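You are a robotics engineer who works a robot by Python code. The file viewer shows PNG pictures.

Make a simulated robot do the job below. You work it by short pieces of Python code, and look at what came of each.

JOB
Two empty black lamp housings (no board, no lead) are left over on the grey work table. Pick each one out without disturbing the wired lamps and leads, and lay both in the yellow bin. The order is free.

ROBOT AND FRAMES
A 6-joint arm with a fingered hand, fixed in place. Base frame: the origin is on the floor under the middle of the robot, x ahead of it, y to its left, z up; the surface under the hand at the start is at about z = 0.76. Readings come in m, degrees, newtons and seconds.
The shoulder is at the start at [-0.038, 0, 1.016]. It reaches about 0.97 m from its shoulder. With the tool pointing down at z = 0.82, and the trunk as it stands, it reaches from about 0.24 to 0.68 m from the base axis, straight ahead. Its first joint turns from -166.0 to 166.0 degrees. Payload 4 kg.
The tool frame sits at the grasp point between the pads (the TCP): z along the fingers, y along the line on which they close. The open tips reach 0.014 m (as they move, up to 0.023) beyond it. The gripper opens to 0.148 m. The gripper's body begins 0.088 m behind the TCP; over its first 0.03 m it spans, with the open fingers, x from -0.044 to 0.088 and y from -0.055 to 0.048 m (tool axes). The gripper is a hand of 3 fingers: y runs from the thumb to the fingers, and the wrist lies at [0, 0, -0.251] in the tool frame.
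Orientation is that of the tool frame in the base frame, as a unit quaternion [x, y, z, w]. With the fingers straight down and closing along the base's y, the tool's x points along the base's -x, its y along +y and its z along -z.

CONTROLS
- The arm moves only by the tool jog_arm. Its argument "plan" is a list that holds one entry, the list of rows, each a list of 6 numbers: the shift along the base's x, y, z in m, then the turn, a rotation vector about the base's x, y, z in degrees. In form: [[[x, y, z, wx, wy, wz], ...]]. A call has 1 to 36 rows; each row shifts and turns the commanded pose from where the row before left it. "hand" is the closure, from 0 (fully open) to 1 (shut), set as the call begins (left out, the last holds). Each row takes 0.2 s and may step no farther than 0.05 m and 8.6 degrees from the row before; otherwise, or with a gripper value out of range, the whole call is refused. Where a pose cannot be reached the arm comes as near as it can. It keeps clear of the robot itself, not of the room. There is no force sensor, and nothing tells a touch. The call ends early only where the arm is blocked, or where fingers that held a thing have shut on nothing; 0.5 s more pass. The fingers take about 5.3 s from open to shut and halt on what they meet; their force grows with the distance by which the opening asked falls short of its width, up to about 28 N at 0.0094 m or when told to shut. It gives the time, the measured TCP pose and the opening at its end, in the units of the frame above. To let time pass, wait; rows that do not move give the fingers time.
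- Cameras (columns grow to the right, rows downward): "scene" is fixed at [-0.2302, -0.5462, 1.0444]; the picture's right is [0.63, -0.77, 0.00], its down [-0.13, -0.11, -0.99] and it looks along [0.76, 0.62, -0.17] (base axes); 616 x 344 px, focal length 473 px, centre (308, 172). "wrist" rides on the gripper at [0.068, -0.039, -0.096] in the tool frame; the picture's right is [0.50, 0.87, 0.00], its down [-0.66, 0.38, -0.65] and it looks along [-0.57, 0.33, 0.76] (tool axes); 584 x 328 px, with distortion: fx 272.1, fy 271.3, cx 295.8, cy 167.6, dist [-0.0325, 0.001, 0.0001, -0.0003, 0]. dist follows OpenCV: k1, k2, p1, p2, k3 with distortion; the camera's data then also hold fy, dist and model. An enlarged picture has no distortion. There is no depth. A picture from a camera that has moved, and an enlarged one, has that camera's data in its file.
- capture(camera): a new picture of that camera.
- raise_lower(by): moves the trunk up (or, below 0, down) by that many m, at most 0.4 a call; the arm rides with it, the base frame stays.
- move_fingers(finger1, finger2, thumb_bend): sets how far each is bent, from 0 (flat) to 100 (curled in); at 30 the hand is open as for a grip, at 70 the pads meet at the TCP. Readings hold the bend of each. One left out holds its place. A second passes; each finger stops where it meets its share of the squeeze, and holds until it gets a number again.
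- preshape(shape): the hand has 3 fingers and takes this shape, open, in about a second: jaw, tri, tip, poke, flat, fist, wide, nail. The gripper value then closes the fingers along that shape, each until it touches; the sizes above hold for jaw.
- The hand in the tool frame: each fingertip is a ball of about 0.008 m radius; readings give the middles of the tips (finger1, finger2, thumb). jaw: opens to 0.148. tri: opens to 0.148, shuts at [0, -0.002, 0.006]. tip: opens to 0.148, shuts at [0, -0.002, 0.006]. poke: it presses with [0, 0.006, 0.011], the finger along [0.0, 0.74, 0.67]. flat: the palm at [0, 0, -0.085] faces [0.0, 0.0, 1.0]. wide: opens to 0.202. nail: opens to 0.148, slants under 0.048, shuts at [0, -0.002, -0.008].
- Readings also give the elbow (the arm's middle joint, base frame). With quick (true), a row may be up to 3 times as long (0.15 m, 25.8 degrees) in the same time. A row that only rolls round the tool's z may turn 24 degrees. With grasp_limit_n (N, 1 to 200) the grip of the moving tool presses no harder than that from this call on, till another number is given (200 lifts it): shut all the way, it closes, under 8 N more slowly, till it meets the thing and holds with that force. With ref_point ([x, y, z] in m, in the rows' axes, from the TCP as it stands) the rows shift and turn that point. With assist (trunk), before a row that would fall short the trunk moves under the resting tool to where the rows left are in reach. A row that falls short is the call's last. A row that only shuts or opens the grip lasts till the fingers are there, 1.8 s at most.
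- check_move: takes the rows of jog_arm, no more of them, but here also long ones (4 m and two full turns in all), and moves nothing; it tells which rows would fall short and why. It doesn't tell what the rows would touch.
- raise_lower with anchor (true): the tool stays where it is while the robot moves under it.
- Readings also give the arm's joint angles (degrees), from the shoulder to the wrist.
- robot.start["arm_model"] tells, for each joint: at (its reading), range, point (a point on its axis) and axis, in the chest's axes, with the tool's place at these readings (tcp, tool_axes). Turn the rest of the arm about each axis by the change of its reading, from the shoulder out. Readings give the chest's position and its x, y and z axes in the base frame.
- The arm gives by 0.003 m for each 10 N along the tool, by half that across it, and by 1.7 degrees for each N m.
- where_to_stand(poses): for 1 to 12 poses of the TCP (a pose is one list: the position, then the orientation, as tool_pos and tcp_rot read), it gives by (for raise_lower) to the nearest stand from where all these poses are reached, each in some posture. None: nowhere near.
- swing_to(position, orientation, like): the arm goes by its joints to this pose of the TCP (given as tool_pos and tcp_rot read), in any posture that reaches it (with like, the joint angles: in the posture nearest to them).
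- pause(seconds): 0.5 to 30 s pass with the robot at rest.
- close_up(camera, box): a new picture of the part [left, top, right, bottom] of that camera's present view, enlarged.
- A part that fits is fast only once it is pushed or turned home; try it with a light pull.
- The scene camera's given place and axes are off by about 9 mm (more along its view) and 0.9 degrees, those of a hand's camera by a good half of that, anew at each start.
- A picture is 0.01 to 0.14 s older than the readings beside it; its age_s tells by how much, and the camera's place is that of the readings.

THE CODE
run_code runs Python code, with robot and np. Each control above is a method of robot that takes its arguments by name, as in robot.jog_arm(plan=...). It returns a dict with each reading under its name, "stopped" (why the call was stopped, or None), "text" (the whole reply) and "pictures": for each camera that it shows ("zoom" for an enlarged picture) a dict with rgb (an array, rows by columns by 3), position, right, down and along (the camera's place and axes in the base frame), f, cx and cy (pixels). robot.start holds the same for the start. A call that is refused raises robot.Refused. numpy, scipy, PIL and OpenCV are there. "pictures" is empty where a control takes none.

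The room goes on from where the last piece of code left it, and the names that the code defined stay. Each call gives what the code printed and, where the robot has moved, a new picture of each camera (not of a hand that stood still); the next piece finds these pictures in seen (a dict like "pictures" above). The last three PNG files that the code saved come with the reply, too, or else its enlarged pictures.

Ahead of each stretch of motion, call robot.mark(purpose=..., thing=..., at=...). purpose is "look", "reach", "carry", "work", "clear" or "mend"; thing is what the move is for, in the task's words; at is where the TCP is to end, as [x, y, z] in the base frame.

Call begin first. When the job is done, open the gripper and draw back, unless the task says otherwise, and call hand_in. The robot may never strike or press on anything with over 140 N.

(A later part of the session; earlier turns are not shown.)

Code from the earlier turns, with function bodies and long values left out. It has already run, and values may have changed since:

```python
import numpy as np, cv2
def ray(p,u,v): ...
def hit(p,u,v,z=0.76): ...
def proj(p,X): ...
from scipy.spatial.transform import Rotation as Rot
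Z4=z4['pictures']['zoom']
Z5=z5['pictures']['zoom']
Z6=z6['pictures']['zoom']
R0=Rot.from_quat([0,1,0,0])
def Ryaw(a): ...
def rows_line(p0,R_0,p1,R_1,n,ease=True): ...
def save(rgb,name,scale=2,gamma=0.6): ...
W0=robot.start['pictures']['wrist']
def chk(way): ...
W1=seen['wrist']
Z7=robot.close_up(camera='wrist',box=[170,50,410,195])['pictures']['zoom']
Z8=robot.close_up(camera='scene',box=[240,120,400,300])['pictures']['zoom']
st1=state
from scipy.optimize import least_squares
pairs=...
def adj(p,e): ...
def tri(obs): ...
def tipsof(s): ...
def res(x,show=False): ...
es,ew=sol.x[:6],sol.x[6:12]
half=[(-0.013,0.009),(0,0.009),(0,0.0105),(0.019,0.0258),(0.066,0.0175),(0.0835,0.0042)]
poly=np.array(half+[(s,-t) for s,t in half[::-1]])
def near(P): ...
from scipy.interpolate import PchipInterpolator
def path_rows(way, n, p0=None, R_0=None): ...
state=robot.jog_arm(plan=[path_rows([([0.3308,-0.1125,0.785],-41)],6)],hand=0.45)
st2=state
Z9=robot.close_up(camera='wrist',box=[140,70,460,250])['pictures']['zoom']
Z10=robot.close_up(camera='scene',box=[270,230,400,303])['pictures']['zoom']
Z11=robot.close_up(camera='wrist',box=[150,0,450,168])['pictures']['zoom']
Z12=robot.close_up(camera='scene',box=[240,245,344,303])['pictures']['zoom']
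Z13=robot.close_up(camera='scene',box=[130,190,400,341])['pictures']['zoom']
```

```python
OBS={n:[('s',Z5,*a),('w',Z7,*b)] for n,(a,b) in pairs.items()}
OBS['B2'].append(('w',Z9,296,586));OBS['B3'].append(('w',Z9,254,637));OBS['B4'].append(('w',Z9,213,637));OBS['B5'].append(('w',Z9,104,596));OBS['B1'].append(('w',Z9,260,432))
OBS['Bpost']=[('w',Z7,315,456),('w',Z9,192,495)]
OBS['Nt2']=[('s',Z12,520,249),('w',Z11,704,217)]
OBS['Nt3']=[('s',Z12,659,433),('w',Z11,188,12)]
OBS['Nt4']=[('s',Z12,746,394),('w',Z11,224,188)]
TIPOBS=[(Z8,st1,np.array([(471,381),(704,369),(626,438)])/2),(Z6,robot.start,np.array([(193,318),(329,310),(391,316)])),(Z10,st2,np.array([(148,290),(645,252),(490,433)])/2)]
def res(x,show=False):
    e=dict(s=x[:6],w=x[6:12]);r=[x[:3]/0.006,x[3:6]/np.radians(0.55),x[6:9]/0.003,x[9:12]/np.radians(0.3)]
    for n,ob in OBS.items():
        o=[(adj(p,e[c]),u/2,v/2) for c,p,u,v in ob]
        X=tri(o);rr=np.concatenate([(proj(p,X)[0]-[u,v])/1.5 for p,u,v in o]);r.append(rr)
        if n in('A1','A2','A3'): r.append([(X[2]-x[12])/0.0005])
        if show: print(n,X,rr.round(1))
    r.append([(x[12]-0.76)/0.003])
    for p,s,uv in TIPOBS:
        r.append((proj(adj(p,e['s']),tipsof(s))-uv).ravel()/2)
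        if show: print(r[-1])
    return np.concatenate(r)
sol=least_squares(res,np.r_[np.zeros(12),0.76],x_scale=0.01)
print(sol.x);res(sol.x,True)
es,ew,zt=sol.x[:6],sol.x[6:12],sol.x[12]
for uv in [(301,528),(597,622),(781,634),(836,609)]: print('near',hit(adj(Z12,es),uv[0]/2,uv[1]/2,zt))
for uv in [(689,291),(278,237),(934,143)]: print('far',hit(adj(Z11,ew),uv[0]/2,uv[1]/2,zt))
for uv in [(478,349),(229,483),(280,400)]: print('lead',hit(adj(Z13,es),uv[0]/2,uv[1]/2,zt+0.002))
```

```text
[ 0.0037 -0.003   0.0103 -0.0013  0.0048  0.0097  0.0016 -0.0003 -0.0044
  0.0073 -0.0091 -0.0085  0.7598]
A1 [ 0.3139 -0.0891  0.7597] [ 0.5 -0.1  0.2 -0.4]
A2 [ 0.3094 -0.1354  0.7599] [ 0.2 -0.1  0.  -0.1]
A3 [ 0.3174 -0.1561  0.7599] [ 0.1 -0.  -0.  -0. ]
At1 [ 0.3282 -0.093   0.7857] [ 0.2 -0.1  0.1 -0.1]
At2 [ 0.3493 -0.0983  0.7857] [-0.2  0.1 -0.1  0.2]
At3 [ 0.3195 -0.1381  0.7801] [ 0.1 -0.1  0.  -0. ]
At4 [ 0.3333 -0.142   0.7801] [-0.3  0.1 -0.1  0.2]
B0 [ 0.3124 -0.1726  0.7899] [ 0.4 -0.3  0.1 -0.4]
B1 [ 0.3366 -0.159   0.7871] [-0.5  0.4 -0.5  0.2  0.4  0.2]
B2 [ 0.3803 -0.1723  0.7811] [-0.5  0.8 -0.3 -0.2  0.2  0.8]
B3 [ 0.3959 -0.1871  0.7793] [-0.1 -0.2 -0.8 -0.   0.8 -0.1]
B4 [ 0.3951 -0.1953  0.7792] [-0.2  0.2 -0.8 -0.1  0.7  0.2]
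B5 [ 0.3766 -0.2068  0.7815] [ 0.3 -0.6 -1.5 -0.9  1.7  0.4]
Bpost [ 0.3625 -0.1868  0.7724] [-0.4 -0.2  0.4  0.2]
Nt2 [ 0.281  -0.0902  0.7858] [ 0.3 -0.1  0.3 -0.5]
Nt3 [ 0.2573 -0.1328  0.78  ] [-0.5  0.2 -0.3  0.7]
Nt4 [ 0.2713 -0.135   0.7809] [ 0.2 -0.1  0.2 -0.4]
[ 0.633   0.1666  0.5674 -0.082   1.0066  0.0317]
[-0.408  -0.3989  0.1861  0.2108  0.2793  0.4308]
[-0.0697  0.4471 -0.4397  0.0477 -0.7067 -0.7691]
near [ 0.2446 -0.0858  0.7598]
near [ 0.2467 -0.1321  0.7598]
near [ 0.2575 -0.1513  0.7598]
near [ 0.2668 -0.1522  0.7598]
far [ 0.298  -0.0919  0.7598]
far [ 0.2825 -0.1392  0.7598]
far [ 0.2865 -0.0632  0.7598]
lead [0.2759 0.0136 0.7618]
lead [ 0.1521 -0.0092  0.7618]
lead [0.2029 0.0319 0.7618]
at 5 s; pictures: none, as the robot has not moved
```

```python
goal=[0.262,-0.1077,0.7752]
rows=path_rows([([0.326,-0.1116,0.811],-40.5),([0.295,-0.1097,0.822],-37),([0.263,-0.1077,0.811],-33.5),([0.262,-0.1077,0.795],-33.2),(goal,-33.2)],12)
c=robot.check_move(plan=[rows]);print(c['text'])
if 'every row is in reach' in c['text']:
    robot.mark(purpose='mend',thing='first empty black lamp housing, which has shifted',at=goal)
    state=robot.jog_arm(plan=[rows])
    print(state['text'])
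    st3=state
    Z14=robot.close_up(camera='wrist',box=[140,60,460,240])['pictures']['zoom']
    Z15=robot.close_up(camera='scene',box=[220,240,350,313])['pictures']['zoom']
    save(Z14['rgb'],'z14.png');save(Z15['rgb'],'z15.png')
    print(tipsof(state))
```

```text
every row is in reach
fingertips at the last pose, as now bent (base frame): [[0.24, -0.064, 0.769], [0.31, -0.11, 0.769], [0.235, -0.149, 0.769]]
time: 7.5
tool_pos: [0.2625, -0.1073, 0.7753]
tcp_rot: [0.286, 0.958, 0.002, 0.0]
finger_gap: 0.0809
shape: jaw
bend: [48.0, 48.0, 48.0]
fingertips: [[0.042, 0.0249, 0.0054], [-0.0427, 0.0244, 0.0057], [-0.0001, -0.0489, 0.0054]]
joint angles: [20.3, 12.5, 0.0, 140.0, 13.3, 17.6, -89.5]
elbow: [0.1398, -0.0392, 1.3455]
joints allow a turn about the tool's z of: [260.0, -80.0]
trunk travel left (down, up): [-0.165, 0.152]
chest position: [-0.0675, -0.0004, 1.0216]
chest axes: [[0.9817, 0.0, -0.1906], [0.0, 1.0, 0.0], [0.1906, 0.0, 0.9817]]
[[ 0.241  -0.0634  0.77  ]
 [ 0.3116 -0.1103  0.7696]
 [ 0.2358 -0.1482  0.7697]]
at 7 s; pictures: scene, wrist, z14.png, z15.png
```

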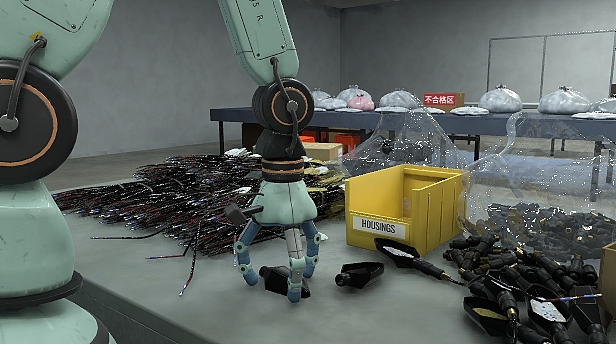

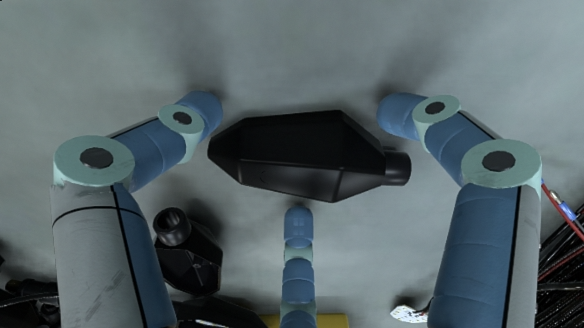

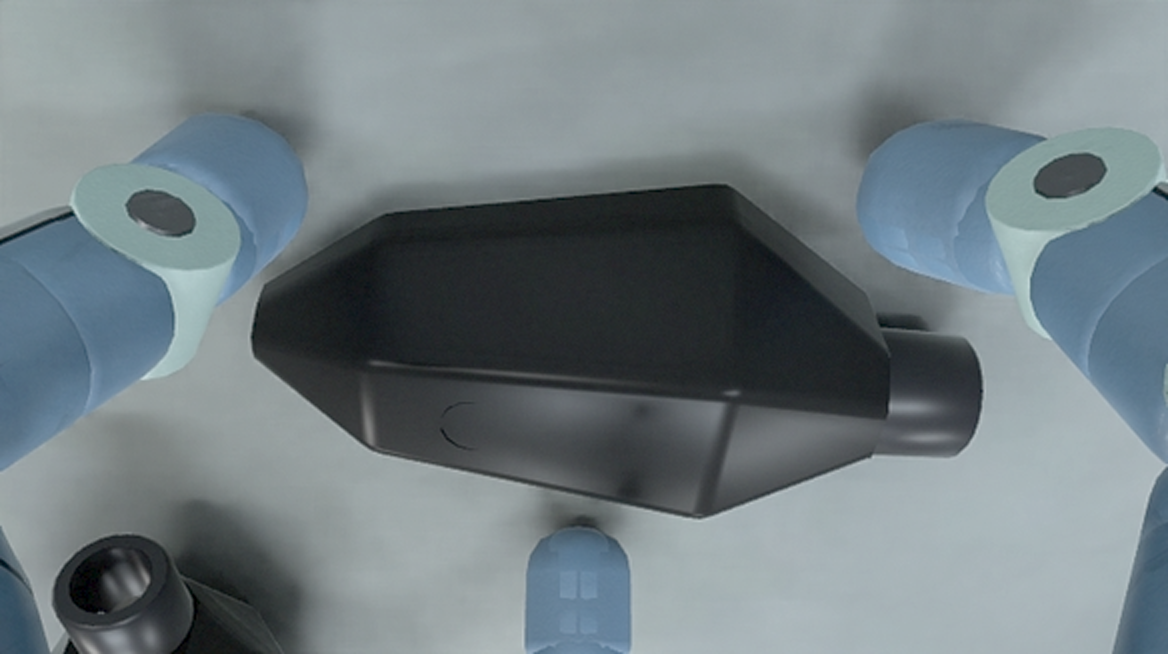

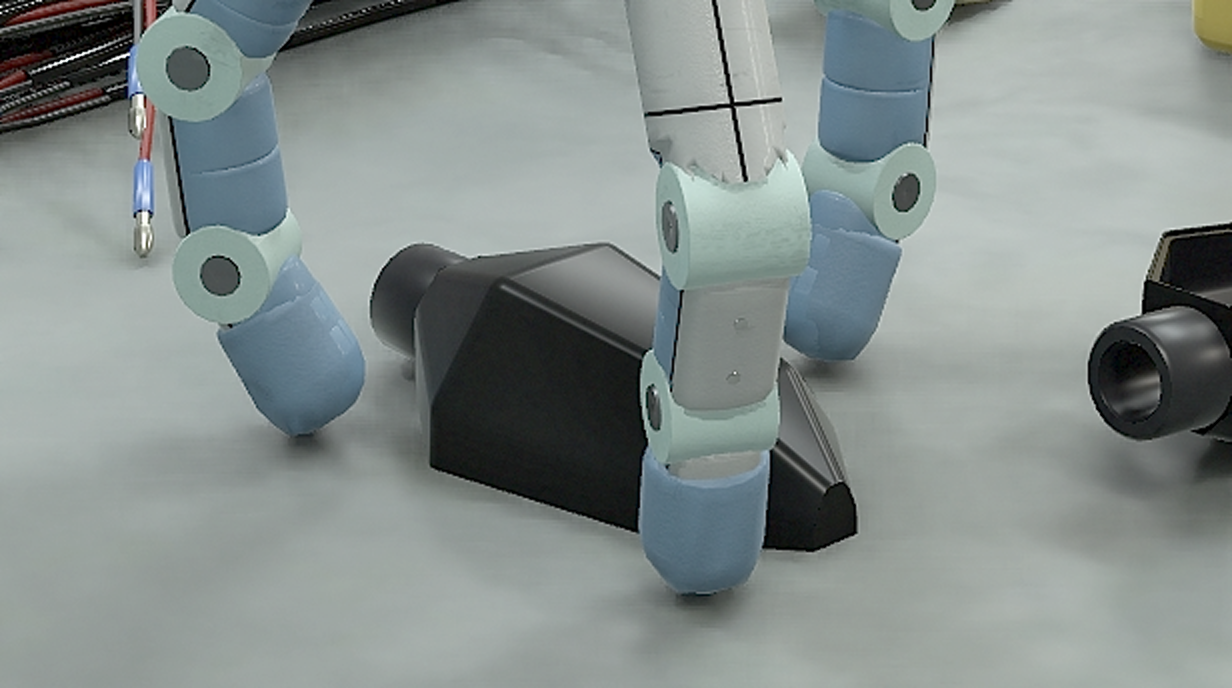

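```python
robot.mark(purpose='reach',thing='first empty black lamp housing',at=[0.2625,-0.1073,0.7743])
state=robot.jog_arm(plan=[[[0,0,-0.001,0,0,0],[0]*6,[0]*6,[0]*6,[0]*6]],hand=1.0,grasp_limit_n=10)
print(state['text'])
Z16=robot.close_up(camera='scene',box=[220,240,350,313])['pictures']['zoom']
save(Z16['rgb'],'z16.png')
w1=adj(W1,ew);w0=adj(W0,ew);s4=adj(Z4,es)
print('bin front bottom left',hit(w1,375,213,zt),hit(s4,118,278,zt))
print('back left top',tri([(w0,22,142),(s4,296,29)]))
print('front right bottom',hit(s4,343,322,zt))
for uv in [(112,78),(324,108),(346,110),(502,50),(296,29)]: print(hit(s4,*uv,0.883))
print('lip',tri([(w1,378,268),(s4,127,175)]))
```

```text
time: 8.9
tool_pos: [0.2624, -0.1072, 0.775]
tcp_rot: [0.286, 0.958, 0.002, 0.0]
finger_gap: 0.0535
shape: jaw
bend: [55.0, 55.0, 56.0]
fingertips: [[0.0314, 0.0172, 0.0057], [-0.0312, 0.0176, 0.0063], [0.0, -0.0333, 0.0061]]
joint angles: [20.4, 12.7, 0.0, 139.9, 13.4, 17.5, -89.7]
elbow: [0.1412, -0.0416, 1.3444]
joints allow a turn about the tool's z of: [260.0, -80.0]
trunk travel left (down, up): [-0.165, 0.152]
chest position: [-0.0675, -0.0004, 1.0216]
chest axes: [[0.9816, 0.0, -0.1907], [0.0, 1.0, 0.0], [0.1907, 0.0, 0.9816]]
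bin front bottom left [ 0.4851 -0.0671  0.7598] [ 0.4873 -0.0634  0.7598]
back left top [ 0.7102 -0.062   0.8828]
front right bottom [ 0.4999 -0.2035  0.7598]
[ 0.481  -0.0627  0.883 ]
[ 0.4775 -0.1994  0.883 ]
[ 0.4797 -0.2108  0.883 ]
[ 0.7061 -0.2094  0.883 ]
[ 0.7073 -0.0633  0.883 ]
lip [ 0.4744 -0.0784  0.8291]
at 9 s; pictures: scene, wrist, z16.png
```

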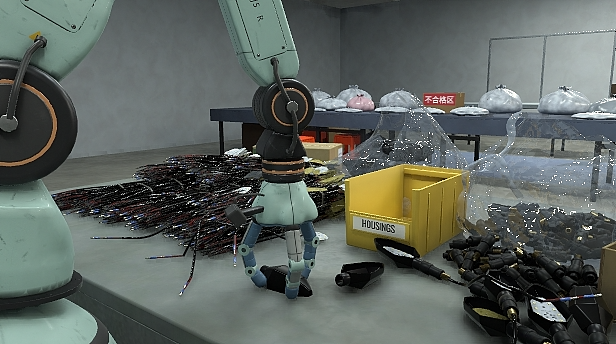

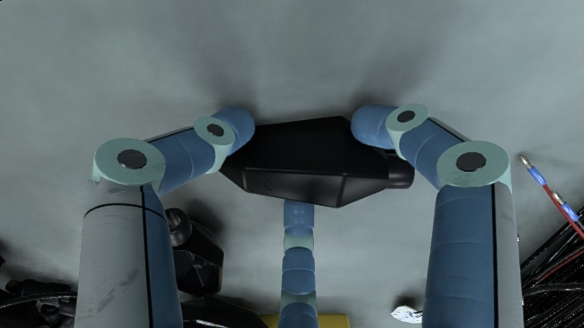

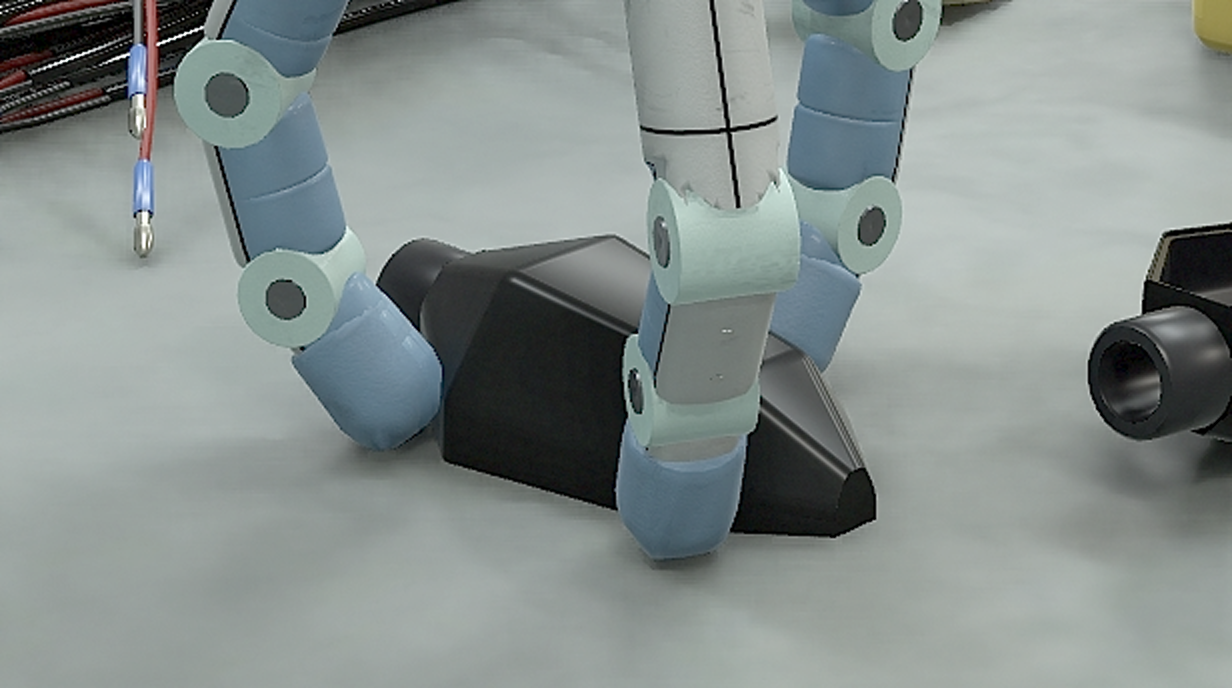

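```python
robot.mark(purpose='carry',thing='first empty black lamp housing to the yellow bin',at=[0.625,-0.135,0.78])
state=robot.jog_arm(plan=[path_rows([([0.2626,-0.1073,0.79],-33.2),([0.272,-0.109,0.82],-33)],5)])
print(state['text'])
```

```text
time: 10.4
tool_pos: [0.2713, -0.1095, 0.8194]
tcp_rot: [0.283, 0.959, -0.001, -0.001]
finger_gap: 0.0499
shape: jaw
bend: [58.0, 55.0, 58.0]
fingertips: [[0.0279, 0.0157, 0.0051], [-0.0322, 0.0167, 0.0063], [-0.0004, -0.0273, 0.0042]]
joint angles: [20.3, 6.3, 0.0, 137.4, 8.3, 26.4, -84.6]
elbow: [0.1041, -0.0247, 1.3614]
joints allow a turn about the tool's z of: [250.0, -90.0]
trunk travel left (down, up): [-0.165, 0.152]
chest position: [-0.0674, -0.0004, 1.0216]
chest axes: [[0.9816, 0.0, -0.1907], [0.0, 1.0, 0.0], [0.1907, 0.0, 0.9816]]
at 10 s; pictures: scene, wrist
```

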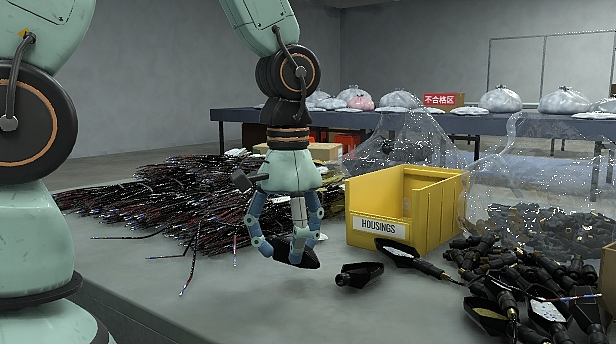

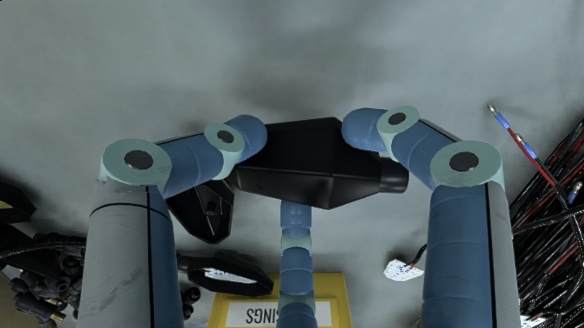

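```python
Za=robot.close_up(camera='wrist',box=[140,60,460,240])['pictures']['zoom']
state=robot.pause(seconds=0.5);print(state['text'])
Zb=robot.close_up(camera='wrist',box=[140,60,460,240])['pictures']['zoom']
Zc=robot.close_up(camera='scene',box=[225,210,355,283])['pictures']['zoom']
save(Za['rgb'],'za.png');save(Zb['rgb'],'zb.png');save(Zc['rgb'],'zc.png')
```

```text
time: 10.9
tool_pos: [0.2712, -0.1095, 0.8192]
tcp_rot: [0.283, 0.959, -0.001, -0.001]
finger_gap: 0.0492
shape: jaw
bend: [57.0, 55.0, 58.0]
fingertips: [[0.0279, 0.0157, 0.0051], [-0.0322, 0.0167, 0.0063], [-0.0004, -0.0273, 0.0042]]
joint angles: [20.4, 6.3, 0.0, 137.4, 8.4, 26.4, -84.7]
elbow: [0.1068, -0.028, 1.3642]
trunk travel left (down, up): [-0.165, 0.152]
chest position: [-0.0674, -0.0004, 1.0216]
chest axes: [[0.9816, 0.0, -0.1907], [0.0, 1.0, 0.0], [0.1907, 0.0, 0.9816]]
at 11 s; pictures: scene, wrist, za.png, zb.png, zc.png
```

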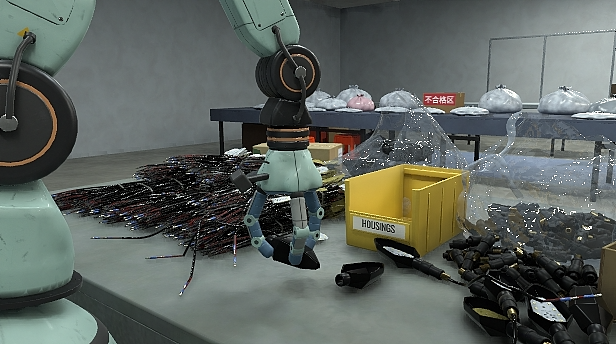

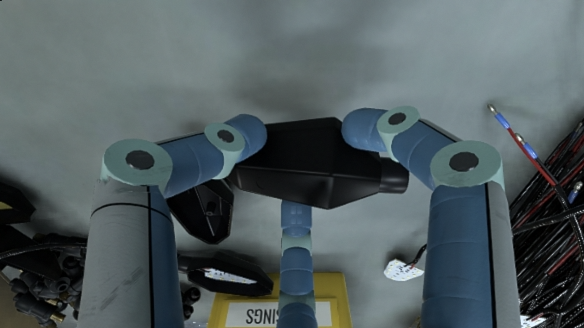

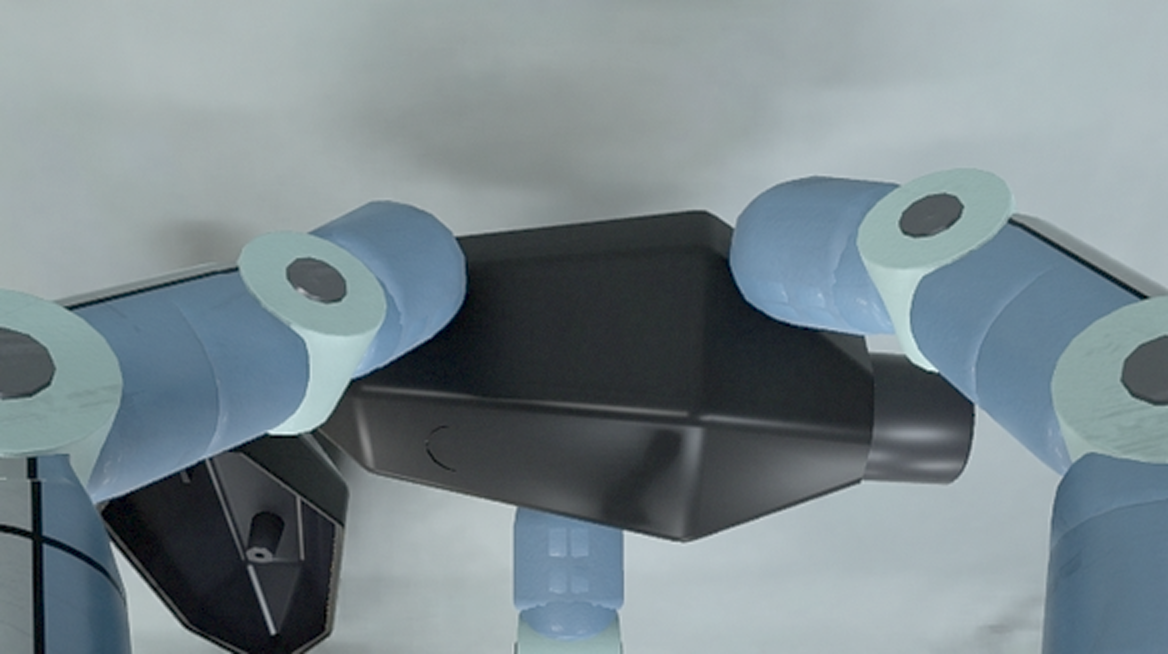

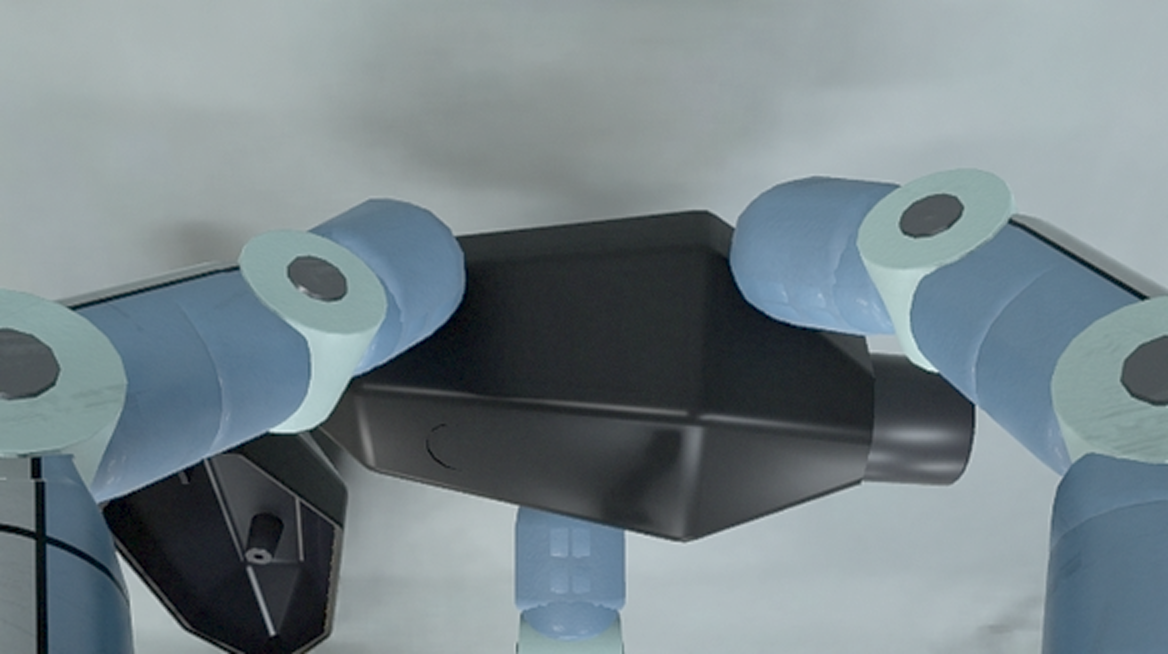

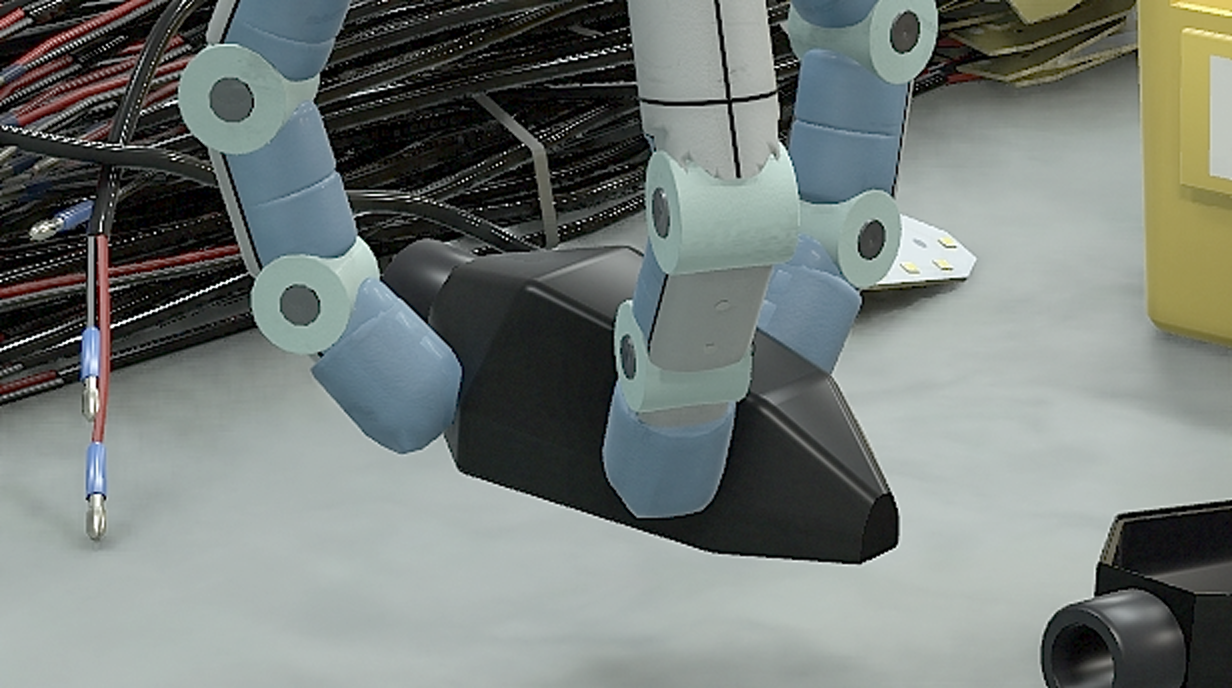

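```python
Zd=robot.close_up(camera='scene',box=[340,158,480,236])['pictures']['zoom']
Ze=robot.close_up(camera='wrist',box=[160,215,360,327])['pictures']['zoom']
Zf=robot.close_up(camera='scene',box=[200,130,360,275])['pictures']['zoom']
save(Zd['rgb'],'zd.png',gamma=1);save(Ze['rgb'],'ze.png',gamma=0.8);save(Zf['rgb'],'zf.png')
b=adj(Zb,ew);c=adj(Zc,es)
print(tri([(b,353,105.5),(c,228.5,235)]),tri([(b,346,207.5),(c,267,143.5)]))
MOD=dict(A1=(0.019,-0.0255,0),A2=(0.065,-0.0176,0),A3=(0.0825,-0.0045,0),A4=(0.0825,0.0045,0),A5=(0.065,0.0176,0),A6=(0.019,0.0255,0),At1=(0.019,-0.011,0.026),At2=(0.019,0.011,0.026),At3=(0.065,-0.007,0.0203),At4=(0.065,0.007,0.0203),N=(-0.013,0,0.013))
def fitpose(obs,x0):
    def r(x):
        return np.concatenate([proj(p,Rot.from_rotvec(x[3:]).apply(MOD[n])+x[:3])[0]-np.array(uv)/2 for p,n,uv in obs])
    s=least_squares(r,x0,x_scale=0.01);return s.x,s.fun
x,f=fitpose([(b,'A1',(706,211)),(b,'At1',(692,415)),(b,'At2',(685,539)),(b,'At3',(362,392)),(b,'At4',(372,470)),(c,'A1',(457,470)),(c,'A2',(714,551)),(c,'A3',(861,563)),(c,'A4',(898,545)),(c,'At1',(534,287))],[0.28,-0.07,0.8,0,0,-1.7])
print(f,Rot.from_rotvec(x[3:]).as_euler('ZYX',degrees=True))
for n in MOD: print(n,Rot.from_rotvec(x[3:]).apply(MOD[n])+x[:3]-state['tool_pos'])
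```

```text
[ 0.2571 -0.0908  0.8026] [ 0.2707 -0.0947  0.8289]
[ 0.184   0.1111  2.5156  1.6964  1.5129  0.1847 -3.47    1.064  -0.4571
 -0.5714  0.0526 -0.2149  0.7733  1.1154  0.3427  1.1089  0.6984  0.8039
 -2.2604  0.5024] [-91.1114   6.1373   1.1095]
A1 [-0.0141  0.0187 -0.0166]
A2 [-0.0071 -0.0272 -0.0214]
A3 [ 0.0057 -0.0449 -0.023 ]
A4 [ 0.0147 -0.0451 -0.0228]
A5 [ 0.0281 -0.0279 -0.0207]
A6 [ 0.0369  0.0176 -0.0156]
At1 [-0.0002  0.0156  0.0095]
At2 [0.0218 0.0152 0.01  ]
At3 [ 0.0031 -0.0296 -0.001 ]
At4 [ 0.0171 -0.0299 -0.0007]
N [0.0117 0.0486 0.0002]
at 11 s; pictures: zd.png, ze.png, zf.png
```

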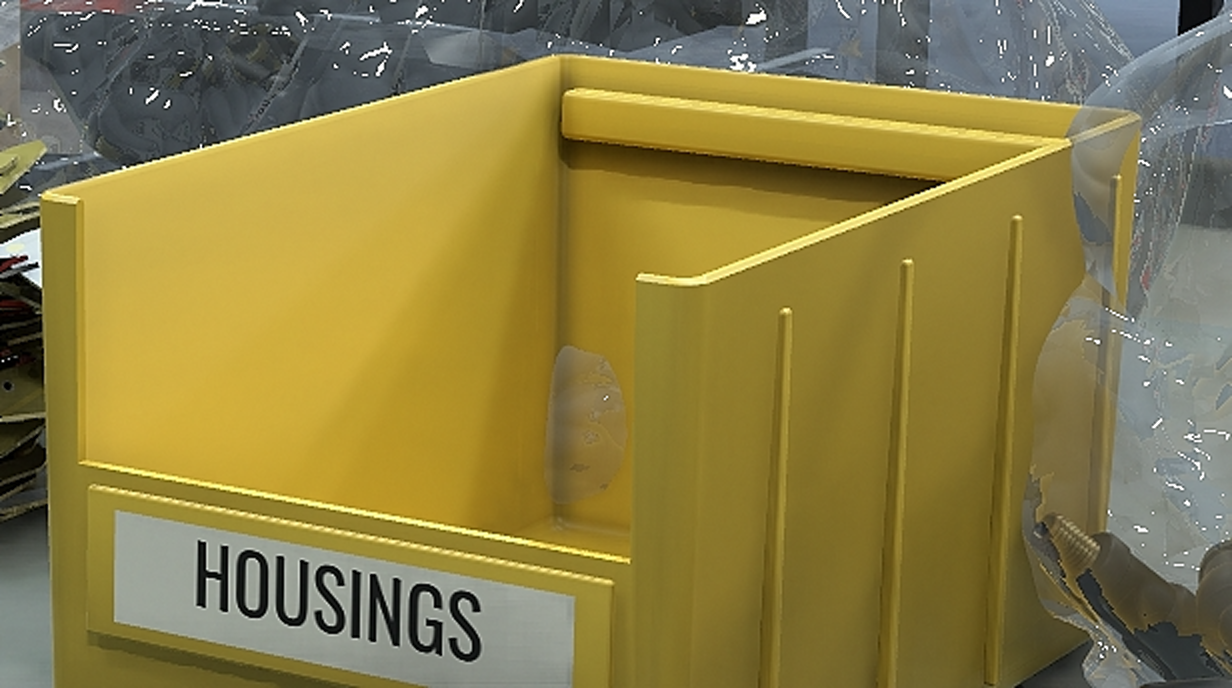

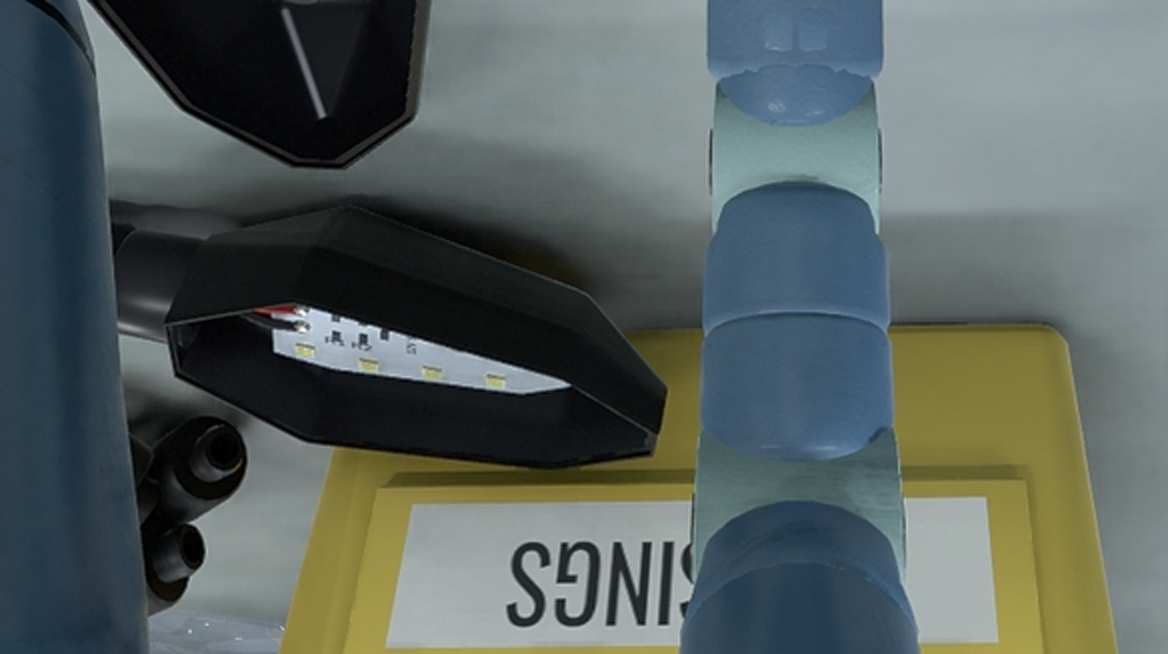

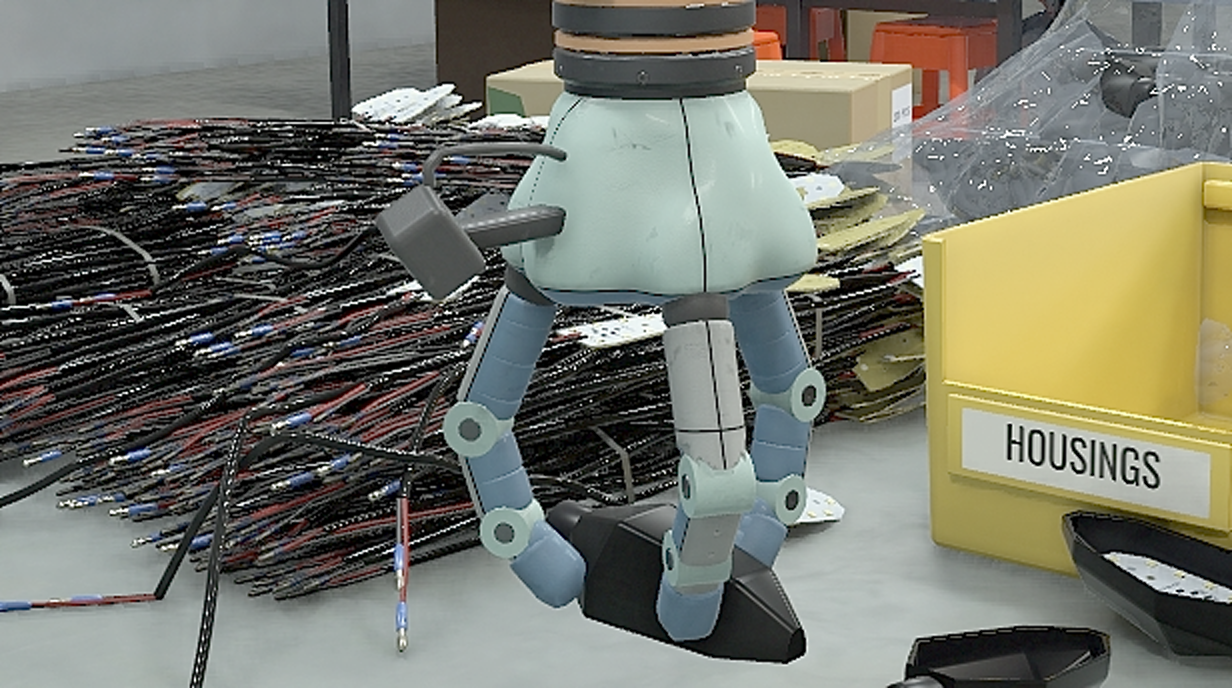

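```python
robot.mark(purpose='carry',thing='first empty black lamp housing to the yellow bin',at=[0.625,-0.144,0.787])
rows=path_rows([([0.33,-0.12,0.858],-41),([0.42,-0.137,0.888],-54),([0.535,-0.143,0.892],-60)],12)
c=robot.check_move(plan=[rows]);print(c['text'])
if 'every row is in reach' in c['text']:
    state=robot.jog_arm(plan=[rows]);print(state['text'])
    Zg=robot.close_up(camera='scene',box=[320,130,480,265])['pictures']['zoom']
    Wg=robot.capture(camera='wrist')['pictures']['wrist']
    save(Zg['rgb'],'zg.png',gamma=0.8);save(Wg['rgb'],'wg.png',gamma=0.8)
```

```text
every row is in reach
fingertips at the last pose, as now bent (base frame): [[0.534, -0.111, 0.887], [0.566, -0.162, 0.886], [0.512, -0.156, 0.888]]
time: 13.8
tool_pos: [0.5353, -0.1417, 0.8903]
tcp_rot: [0.499, 0.866, 0.002, 0.001]
finger_gap: 0.0506
shape: jaw
bend: [57.0, 55.0, 58.0]
fingertips: [[0.0289, 0.0159, 0.0058], [-0.0309, 0.018, 0.0057], [0.0002, -0.029, 0.0041]]
joint angles: [14.7, 29.3, 0.0, 79.4, 3.3, 60.5, -46.2]
elbow: [0.2265, -0.0577, 1.2806]
joints allow a turn about the tool's z of: [210.0, -120.0]
trunk travel left (down, up): [-0.165, 0.152]
chest position: [-0.0675, -0.0003, 1.0216]
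chest axes: [[0.9817, 0.0, -0.1906], [0.0, 1.0, -0.0001], [0.1906, 0.0001, 0.9817]]
at 14 s; pictures: scene, wrist, zg.png, wg.png
```

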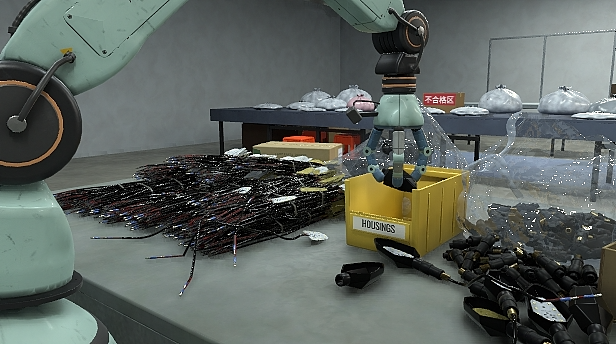

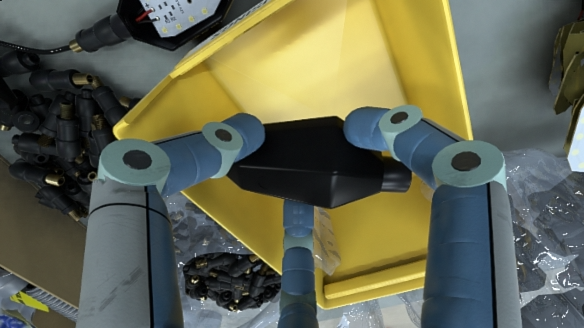

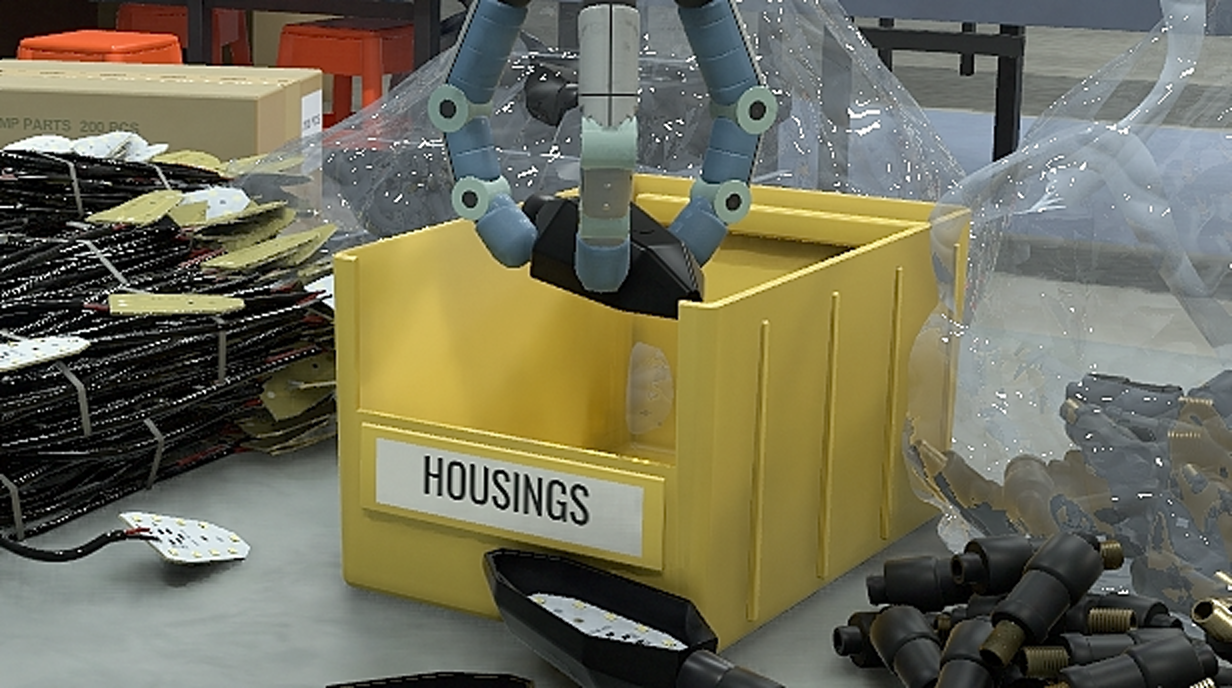

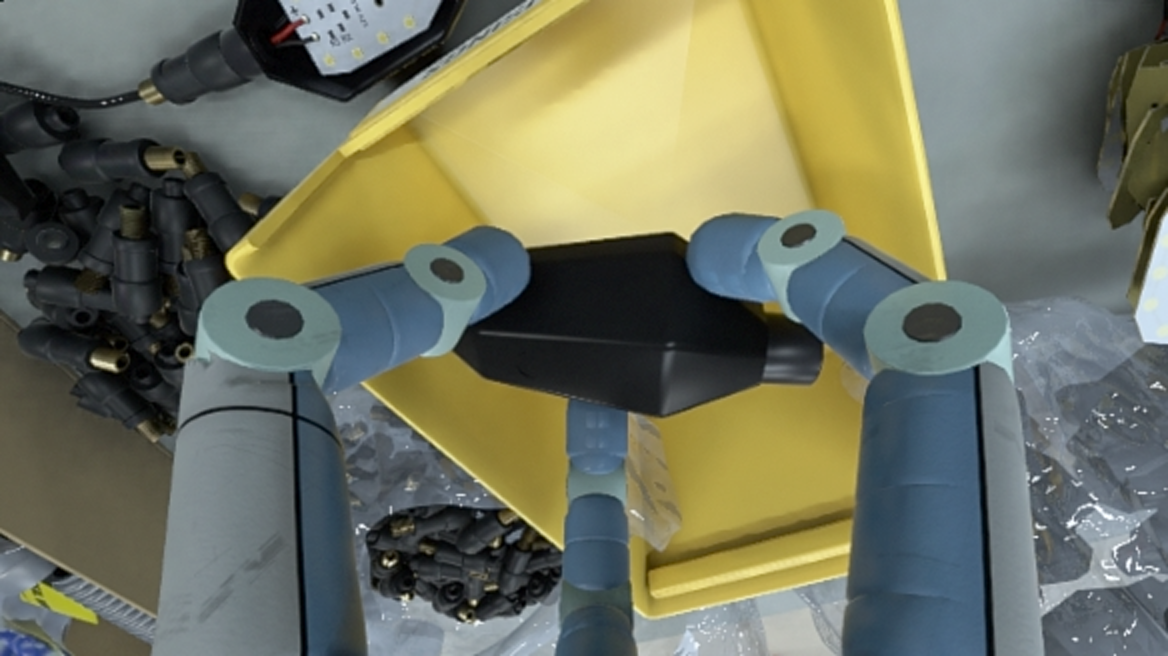

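```python
g=adj(Wg,ew);d=adj(Zd,es)
print('front right top',tri([(g,113,131),(d,350,141)]),'back right top',tri([(g,322,309),(d,570,57)]))
for uv in [(226,262),(364,384),(560,548),(644,618),(848,577),(897,0),(945,275)]: print('rim',hit(g,uv[0]/2,uv[1]/2,0.882))
for uv in [(412,126),(490,222),(745,0),(810,205)]: print('floor',hit(g,uv[0]/2,uv[1]/2,0.763))
o,dd=ray(d,558/2,527/2);print('floor corner',o+dd*(0.706-o[0])/dd[0], o+dd*(-0.063-o[1])/dd[1])
```

```text
front right top [ 0.4805 -0.2102  0.8832] back right top [ 0.7044 -0.2103  0.8844]
rim [ 0.4807 -0.2115  0.882 ]
rim [ 0.5279 -0.2128  0.882 ]
rim [ 0.6349 -0.2133  0.882 ]
rim [ 0.7122 -0.214   0.882 ]
rim [ 0.717  -0.1188  0.882 ]
rim [ 0.5032 -0.0623  0.882 ]
rim [ 0.5689 -0.0629  0.882 ]
floor [ 0.495  -0.2063  0.763 ]
floor [ 0.5477 -0.205   0.763 ]
floor [ 0.5198 -0.07    0.763 ]
floor [ 0.6125 -0.0722  0.763 ]
floor corner [ 0.706  -0.0667  0.7628] [ 0.7133 -0.063   0.7606]
at 14 s; pictures: none, as the robot has not moved
```

```python
robot.mark(purpose='carry',thing='first empty black lamp housing to the yellow bin',at=[0.622,-0.146,0.786])
rows=path_rows([([0.60,-0.1455,0.858],-60),([0.621,-0.146,0.812],-60),([0.622,-0.146,0.7855],-60)],10)
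state=robot.jog_arm(plan=[rows]);print(state['text'])
Zg=robot.close_up(camera='scene',box=[320,130,480,265])['pictures']['zoom']
Wg=robot.capture(camera='wrist')['pictures']['wrist']
save(Zg['rgb'],'zg.png',gamma=0.8);save(Wg['rgb'],'wg.png',gamma=0.8)
```

```text
time: 16.2
tool_pos: [0.6228, -0.1469, 0.7873]
tcp_rot: [0.499, 0.866, 0.001, 0.0]
finger_gap: 0.0506
shape: jaw
bend: [57.0, 55.0, 58.0]
fingertips: [[0.0289, 0.0159, 0.0058], [-0.0309, 0.018, 0.0057], [0.0002, -0.029, 0.0041]]
joint angles: [12.9, 51.5, 0.0, 54.0, 2.8, 63.7, -44.0]
elbow: [0.3049, -0.0706, 1.1561]
joints allow a turn about the tool's z of: [210.0, -120.0]
trunk travel left (down, up): [-0.165, 0.152]
chest position: [-0.0674, -0.0004, 1.0216]
chest axes: [[0.9816, 0.0, -0.1908], [0.0, 1.0, 0.0], [0.1908, 0.0, 0.9816]]
at 16 s; pictures: scene, wrist, zg.png, wg.png
```

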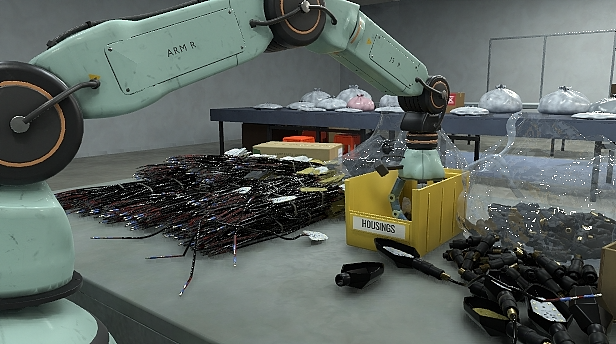

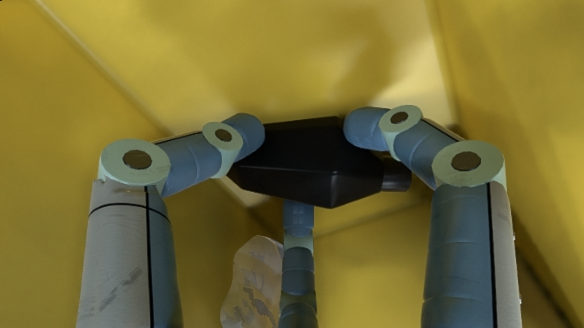

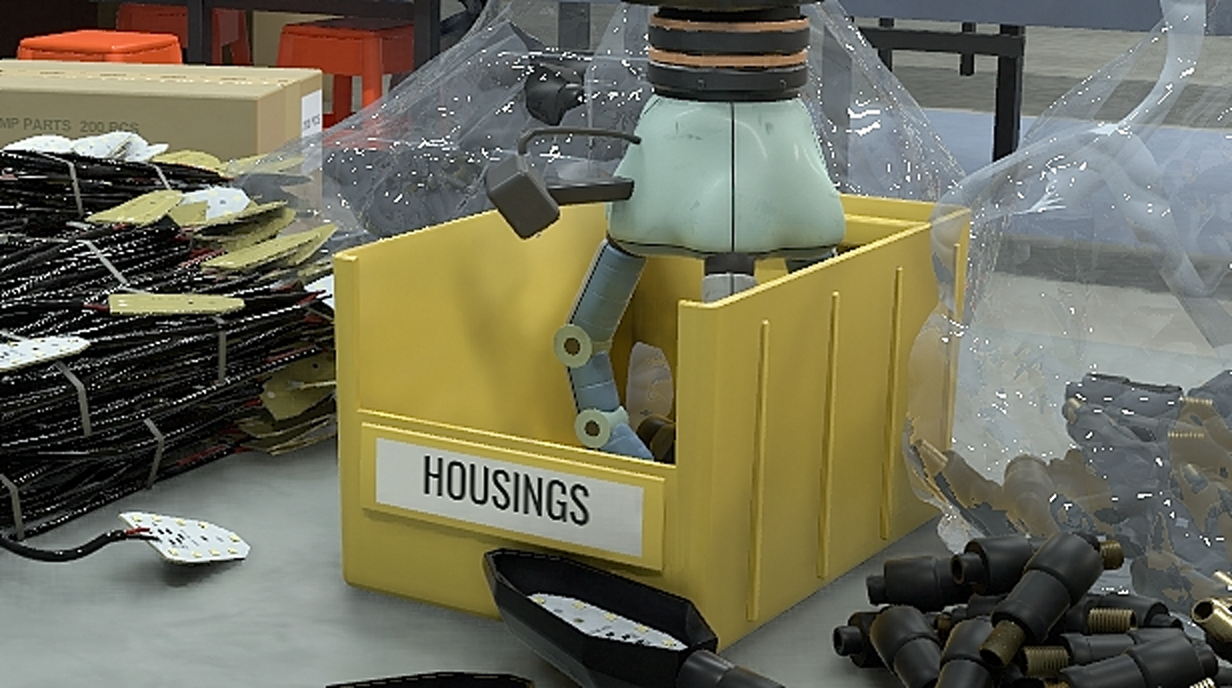

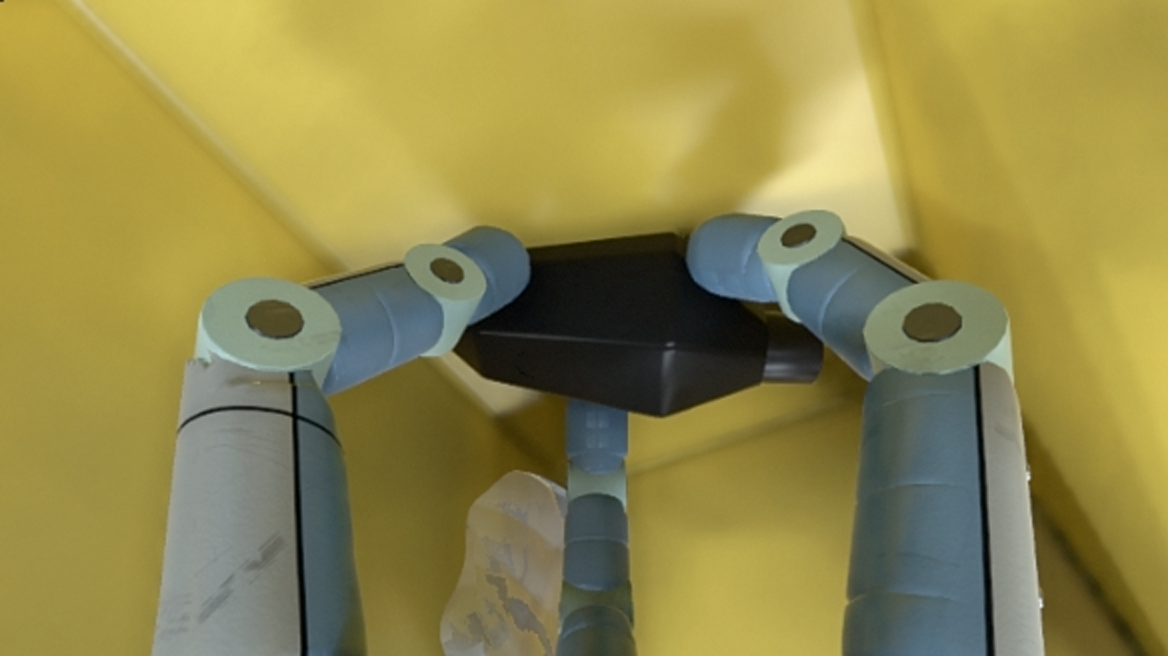

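```python
state=robot.jog_arm(plan=[[[0,0,-0.003,0,0,0]]])
robot.mark(purpose='clear',thing='first empty black lamp housing',at=[0.62,-0.146,0.83])
state=robot.jog_arm(plan=[[[0]*6]],hand=0.48);print(state['text'])
```

```text
time: 17.9
tool_pos: [0.6215, -0.1473, 0.7843]
tcp_rot: [0.499, 0.866, 0.001, 0.0]
finger_gap: 0.0765
shape: jaw
bend: [49.0, 49.0, 49.0]
fingertips: [[0.0402, 0.0229, 0.0043], [-0.0413, 0.0225, 0.0062], [-0.0003, -0.0463, 0.0061]]
joint angles: [12.9, 51.7, 0.0, 54.1, 2.8, 63.4, -44.0]
elbow: [0.3048, -0.0707, 1.1534]
joints allow a turn about the tool's z of: [210.0, -120.0]
trunk travel left (down, up): [-0.165, 0.152]
chest position: [-0.0674, -0.0004, 1.0216]
chest axes: [[0.9816, 0.0, -0.1907], [0.0, 1.0, 0.0], [0.1907, 0.0, 0.9816]]
at 18 s; pictures: scene, wrist
```

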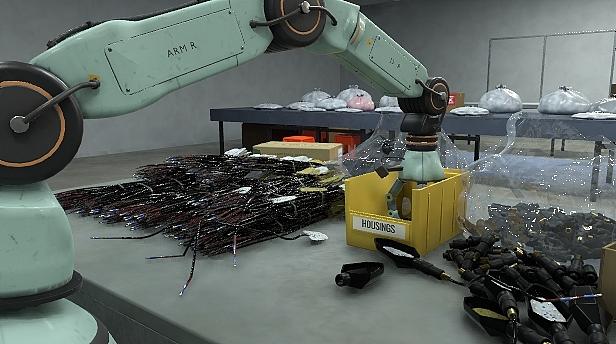

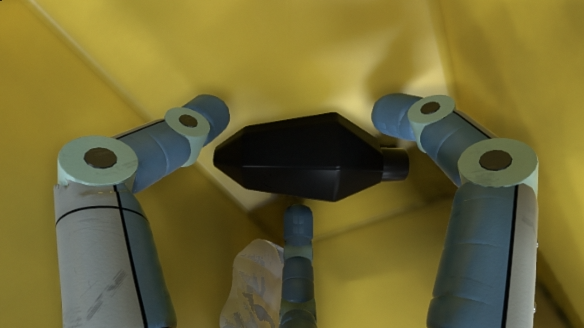

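```python
e=adj(Ze,ew);print('wired lamp',hit(e,303/2,305/2,0.787),hit(e,570/2,387/2,0.781),hit(e,655/2,432/2,0.779),hit(e,168/2,325/2,0.79))
robot.mark(purpose='reach',thing='second empty black lamp housing',at=[0.3553,-0.1804,0.7825])
rows=path_rows([([0.62,-0.147,0.83],-60),([0.565,-0.147,0.897],-58),([0.485,-0.152,0.917],-42),([0.40,-0.171,0.897],-22),([0.357,-0.180,0.835],-12)],16)
c=robot.check_move(plan=[rows]);print(c['text'])
if 'every row is in reach' in c['text']:
    state=robot.jog_arm(plan=[rows]);print(state['text'])
    Zh=robot.close_up(camera='wrist',box=[150,40,450,208])['pictures']['zoom']
    Zi=robot.close_up(camera='scene',box=[305,215,455,299])['pictures']['zoom']
    save(Zh['rgb'],'zh.png');save(Zi['rgb'],'zi.png')
```

```text
wired lamp [ 0.4216 -0.1981  0.787 ] [ 0.4621 -0.1605  0.781 ] [ 0.4842 -0.1474  0.779 ] [ 0.4219 -0.2197  0.79  ]
every row is in reach
fingertips at the last pose, as now bent (base frame): [[0.323, -0.149, 0.829], [0.403, -0.166, 0.828], [0.348, -0.225, 0.829]]
time: 21.6
tool_pos: [0.3592, -0.1816, 0.8336]
tcp_rot: [0.106, 0.994, -0.003, -0.002]
finger_gap: 0.0763
shape: jaw
bend: [49.0, 49.0, 50.0]
fingertips: [[0.0402, 0.0229, 0.0043], [-0.0395, 0.0231, 0.0055], [-0.0003, -0.0463, 0.0061]]
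joint angles: [25.5, 15.9, 0.0, 116.7, 7.2, 37.7, -108.6]
elbow: [0.153, -0.0598, 1.3347]
joints allow a turn about the tool's z of: [280.0, -60.0]
trunk travel left (down, up): [-0.165, 0.152]
chest position: [-0.0675, -0.0003, 1.0216]
chest axes: [[0.9817, 0.0, -0.1907], [0.0, 1.0, -0.0001], [0.1907, 0.0001, 0.9817]]
at 22 s; pictures: scene, wrist, zh.png, zi.png
```

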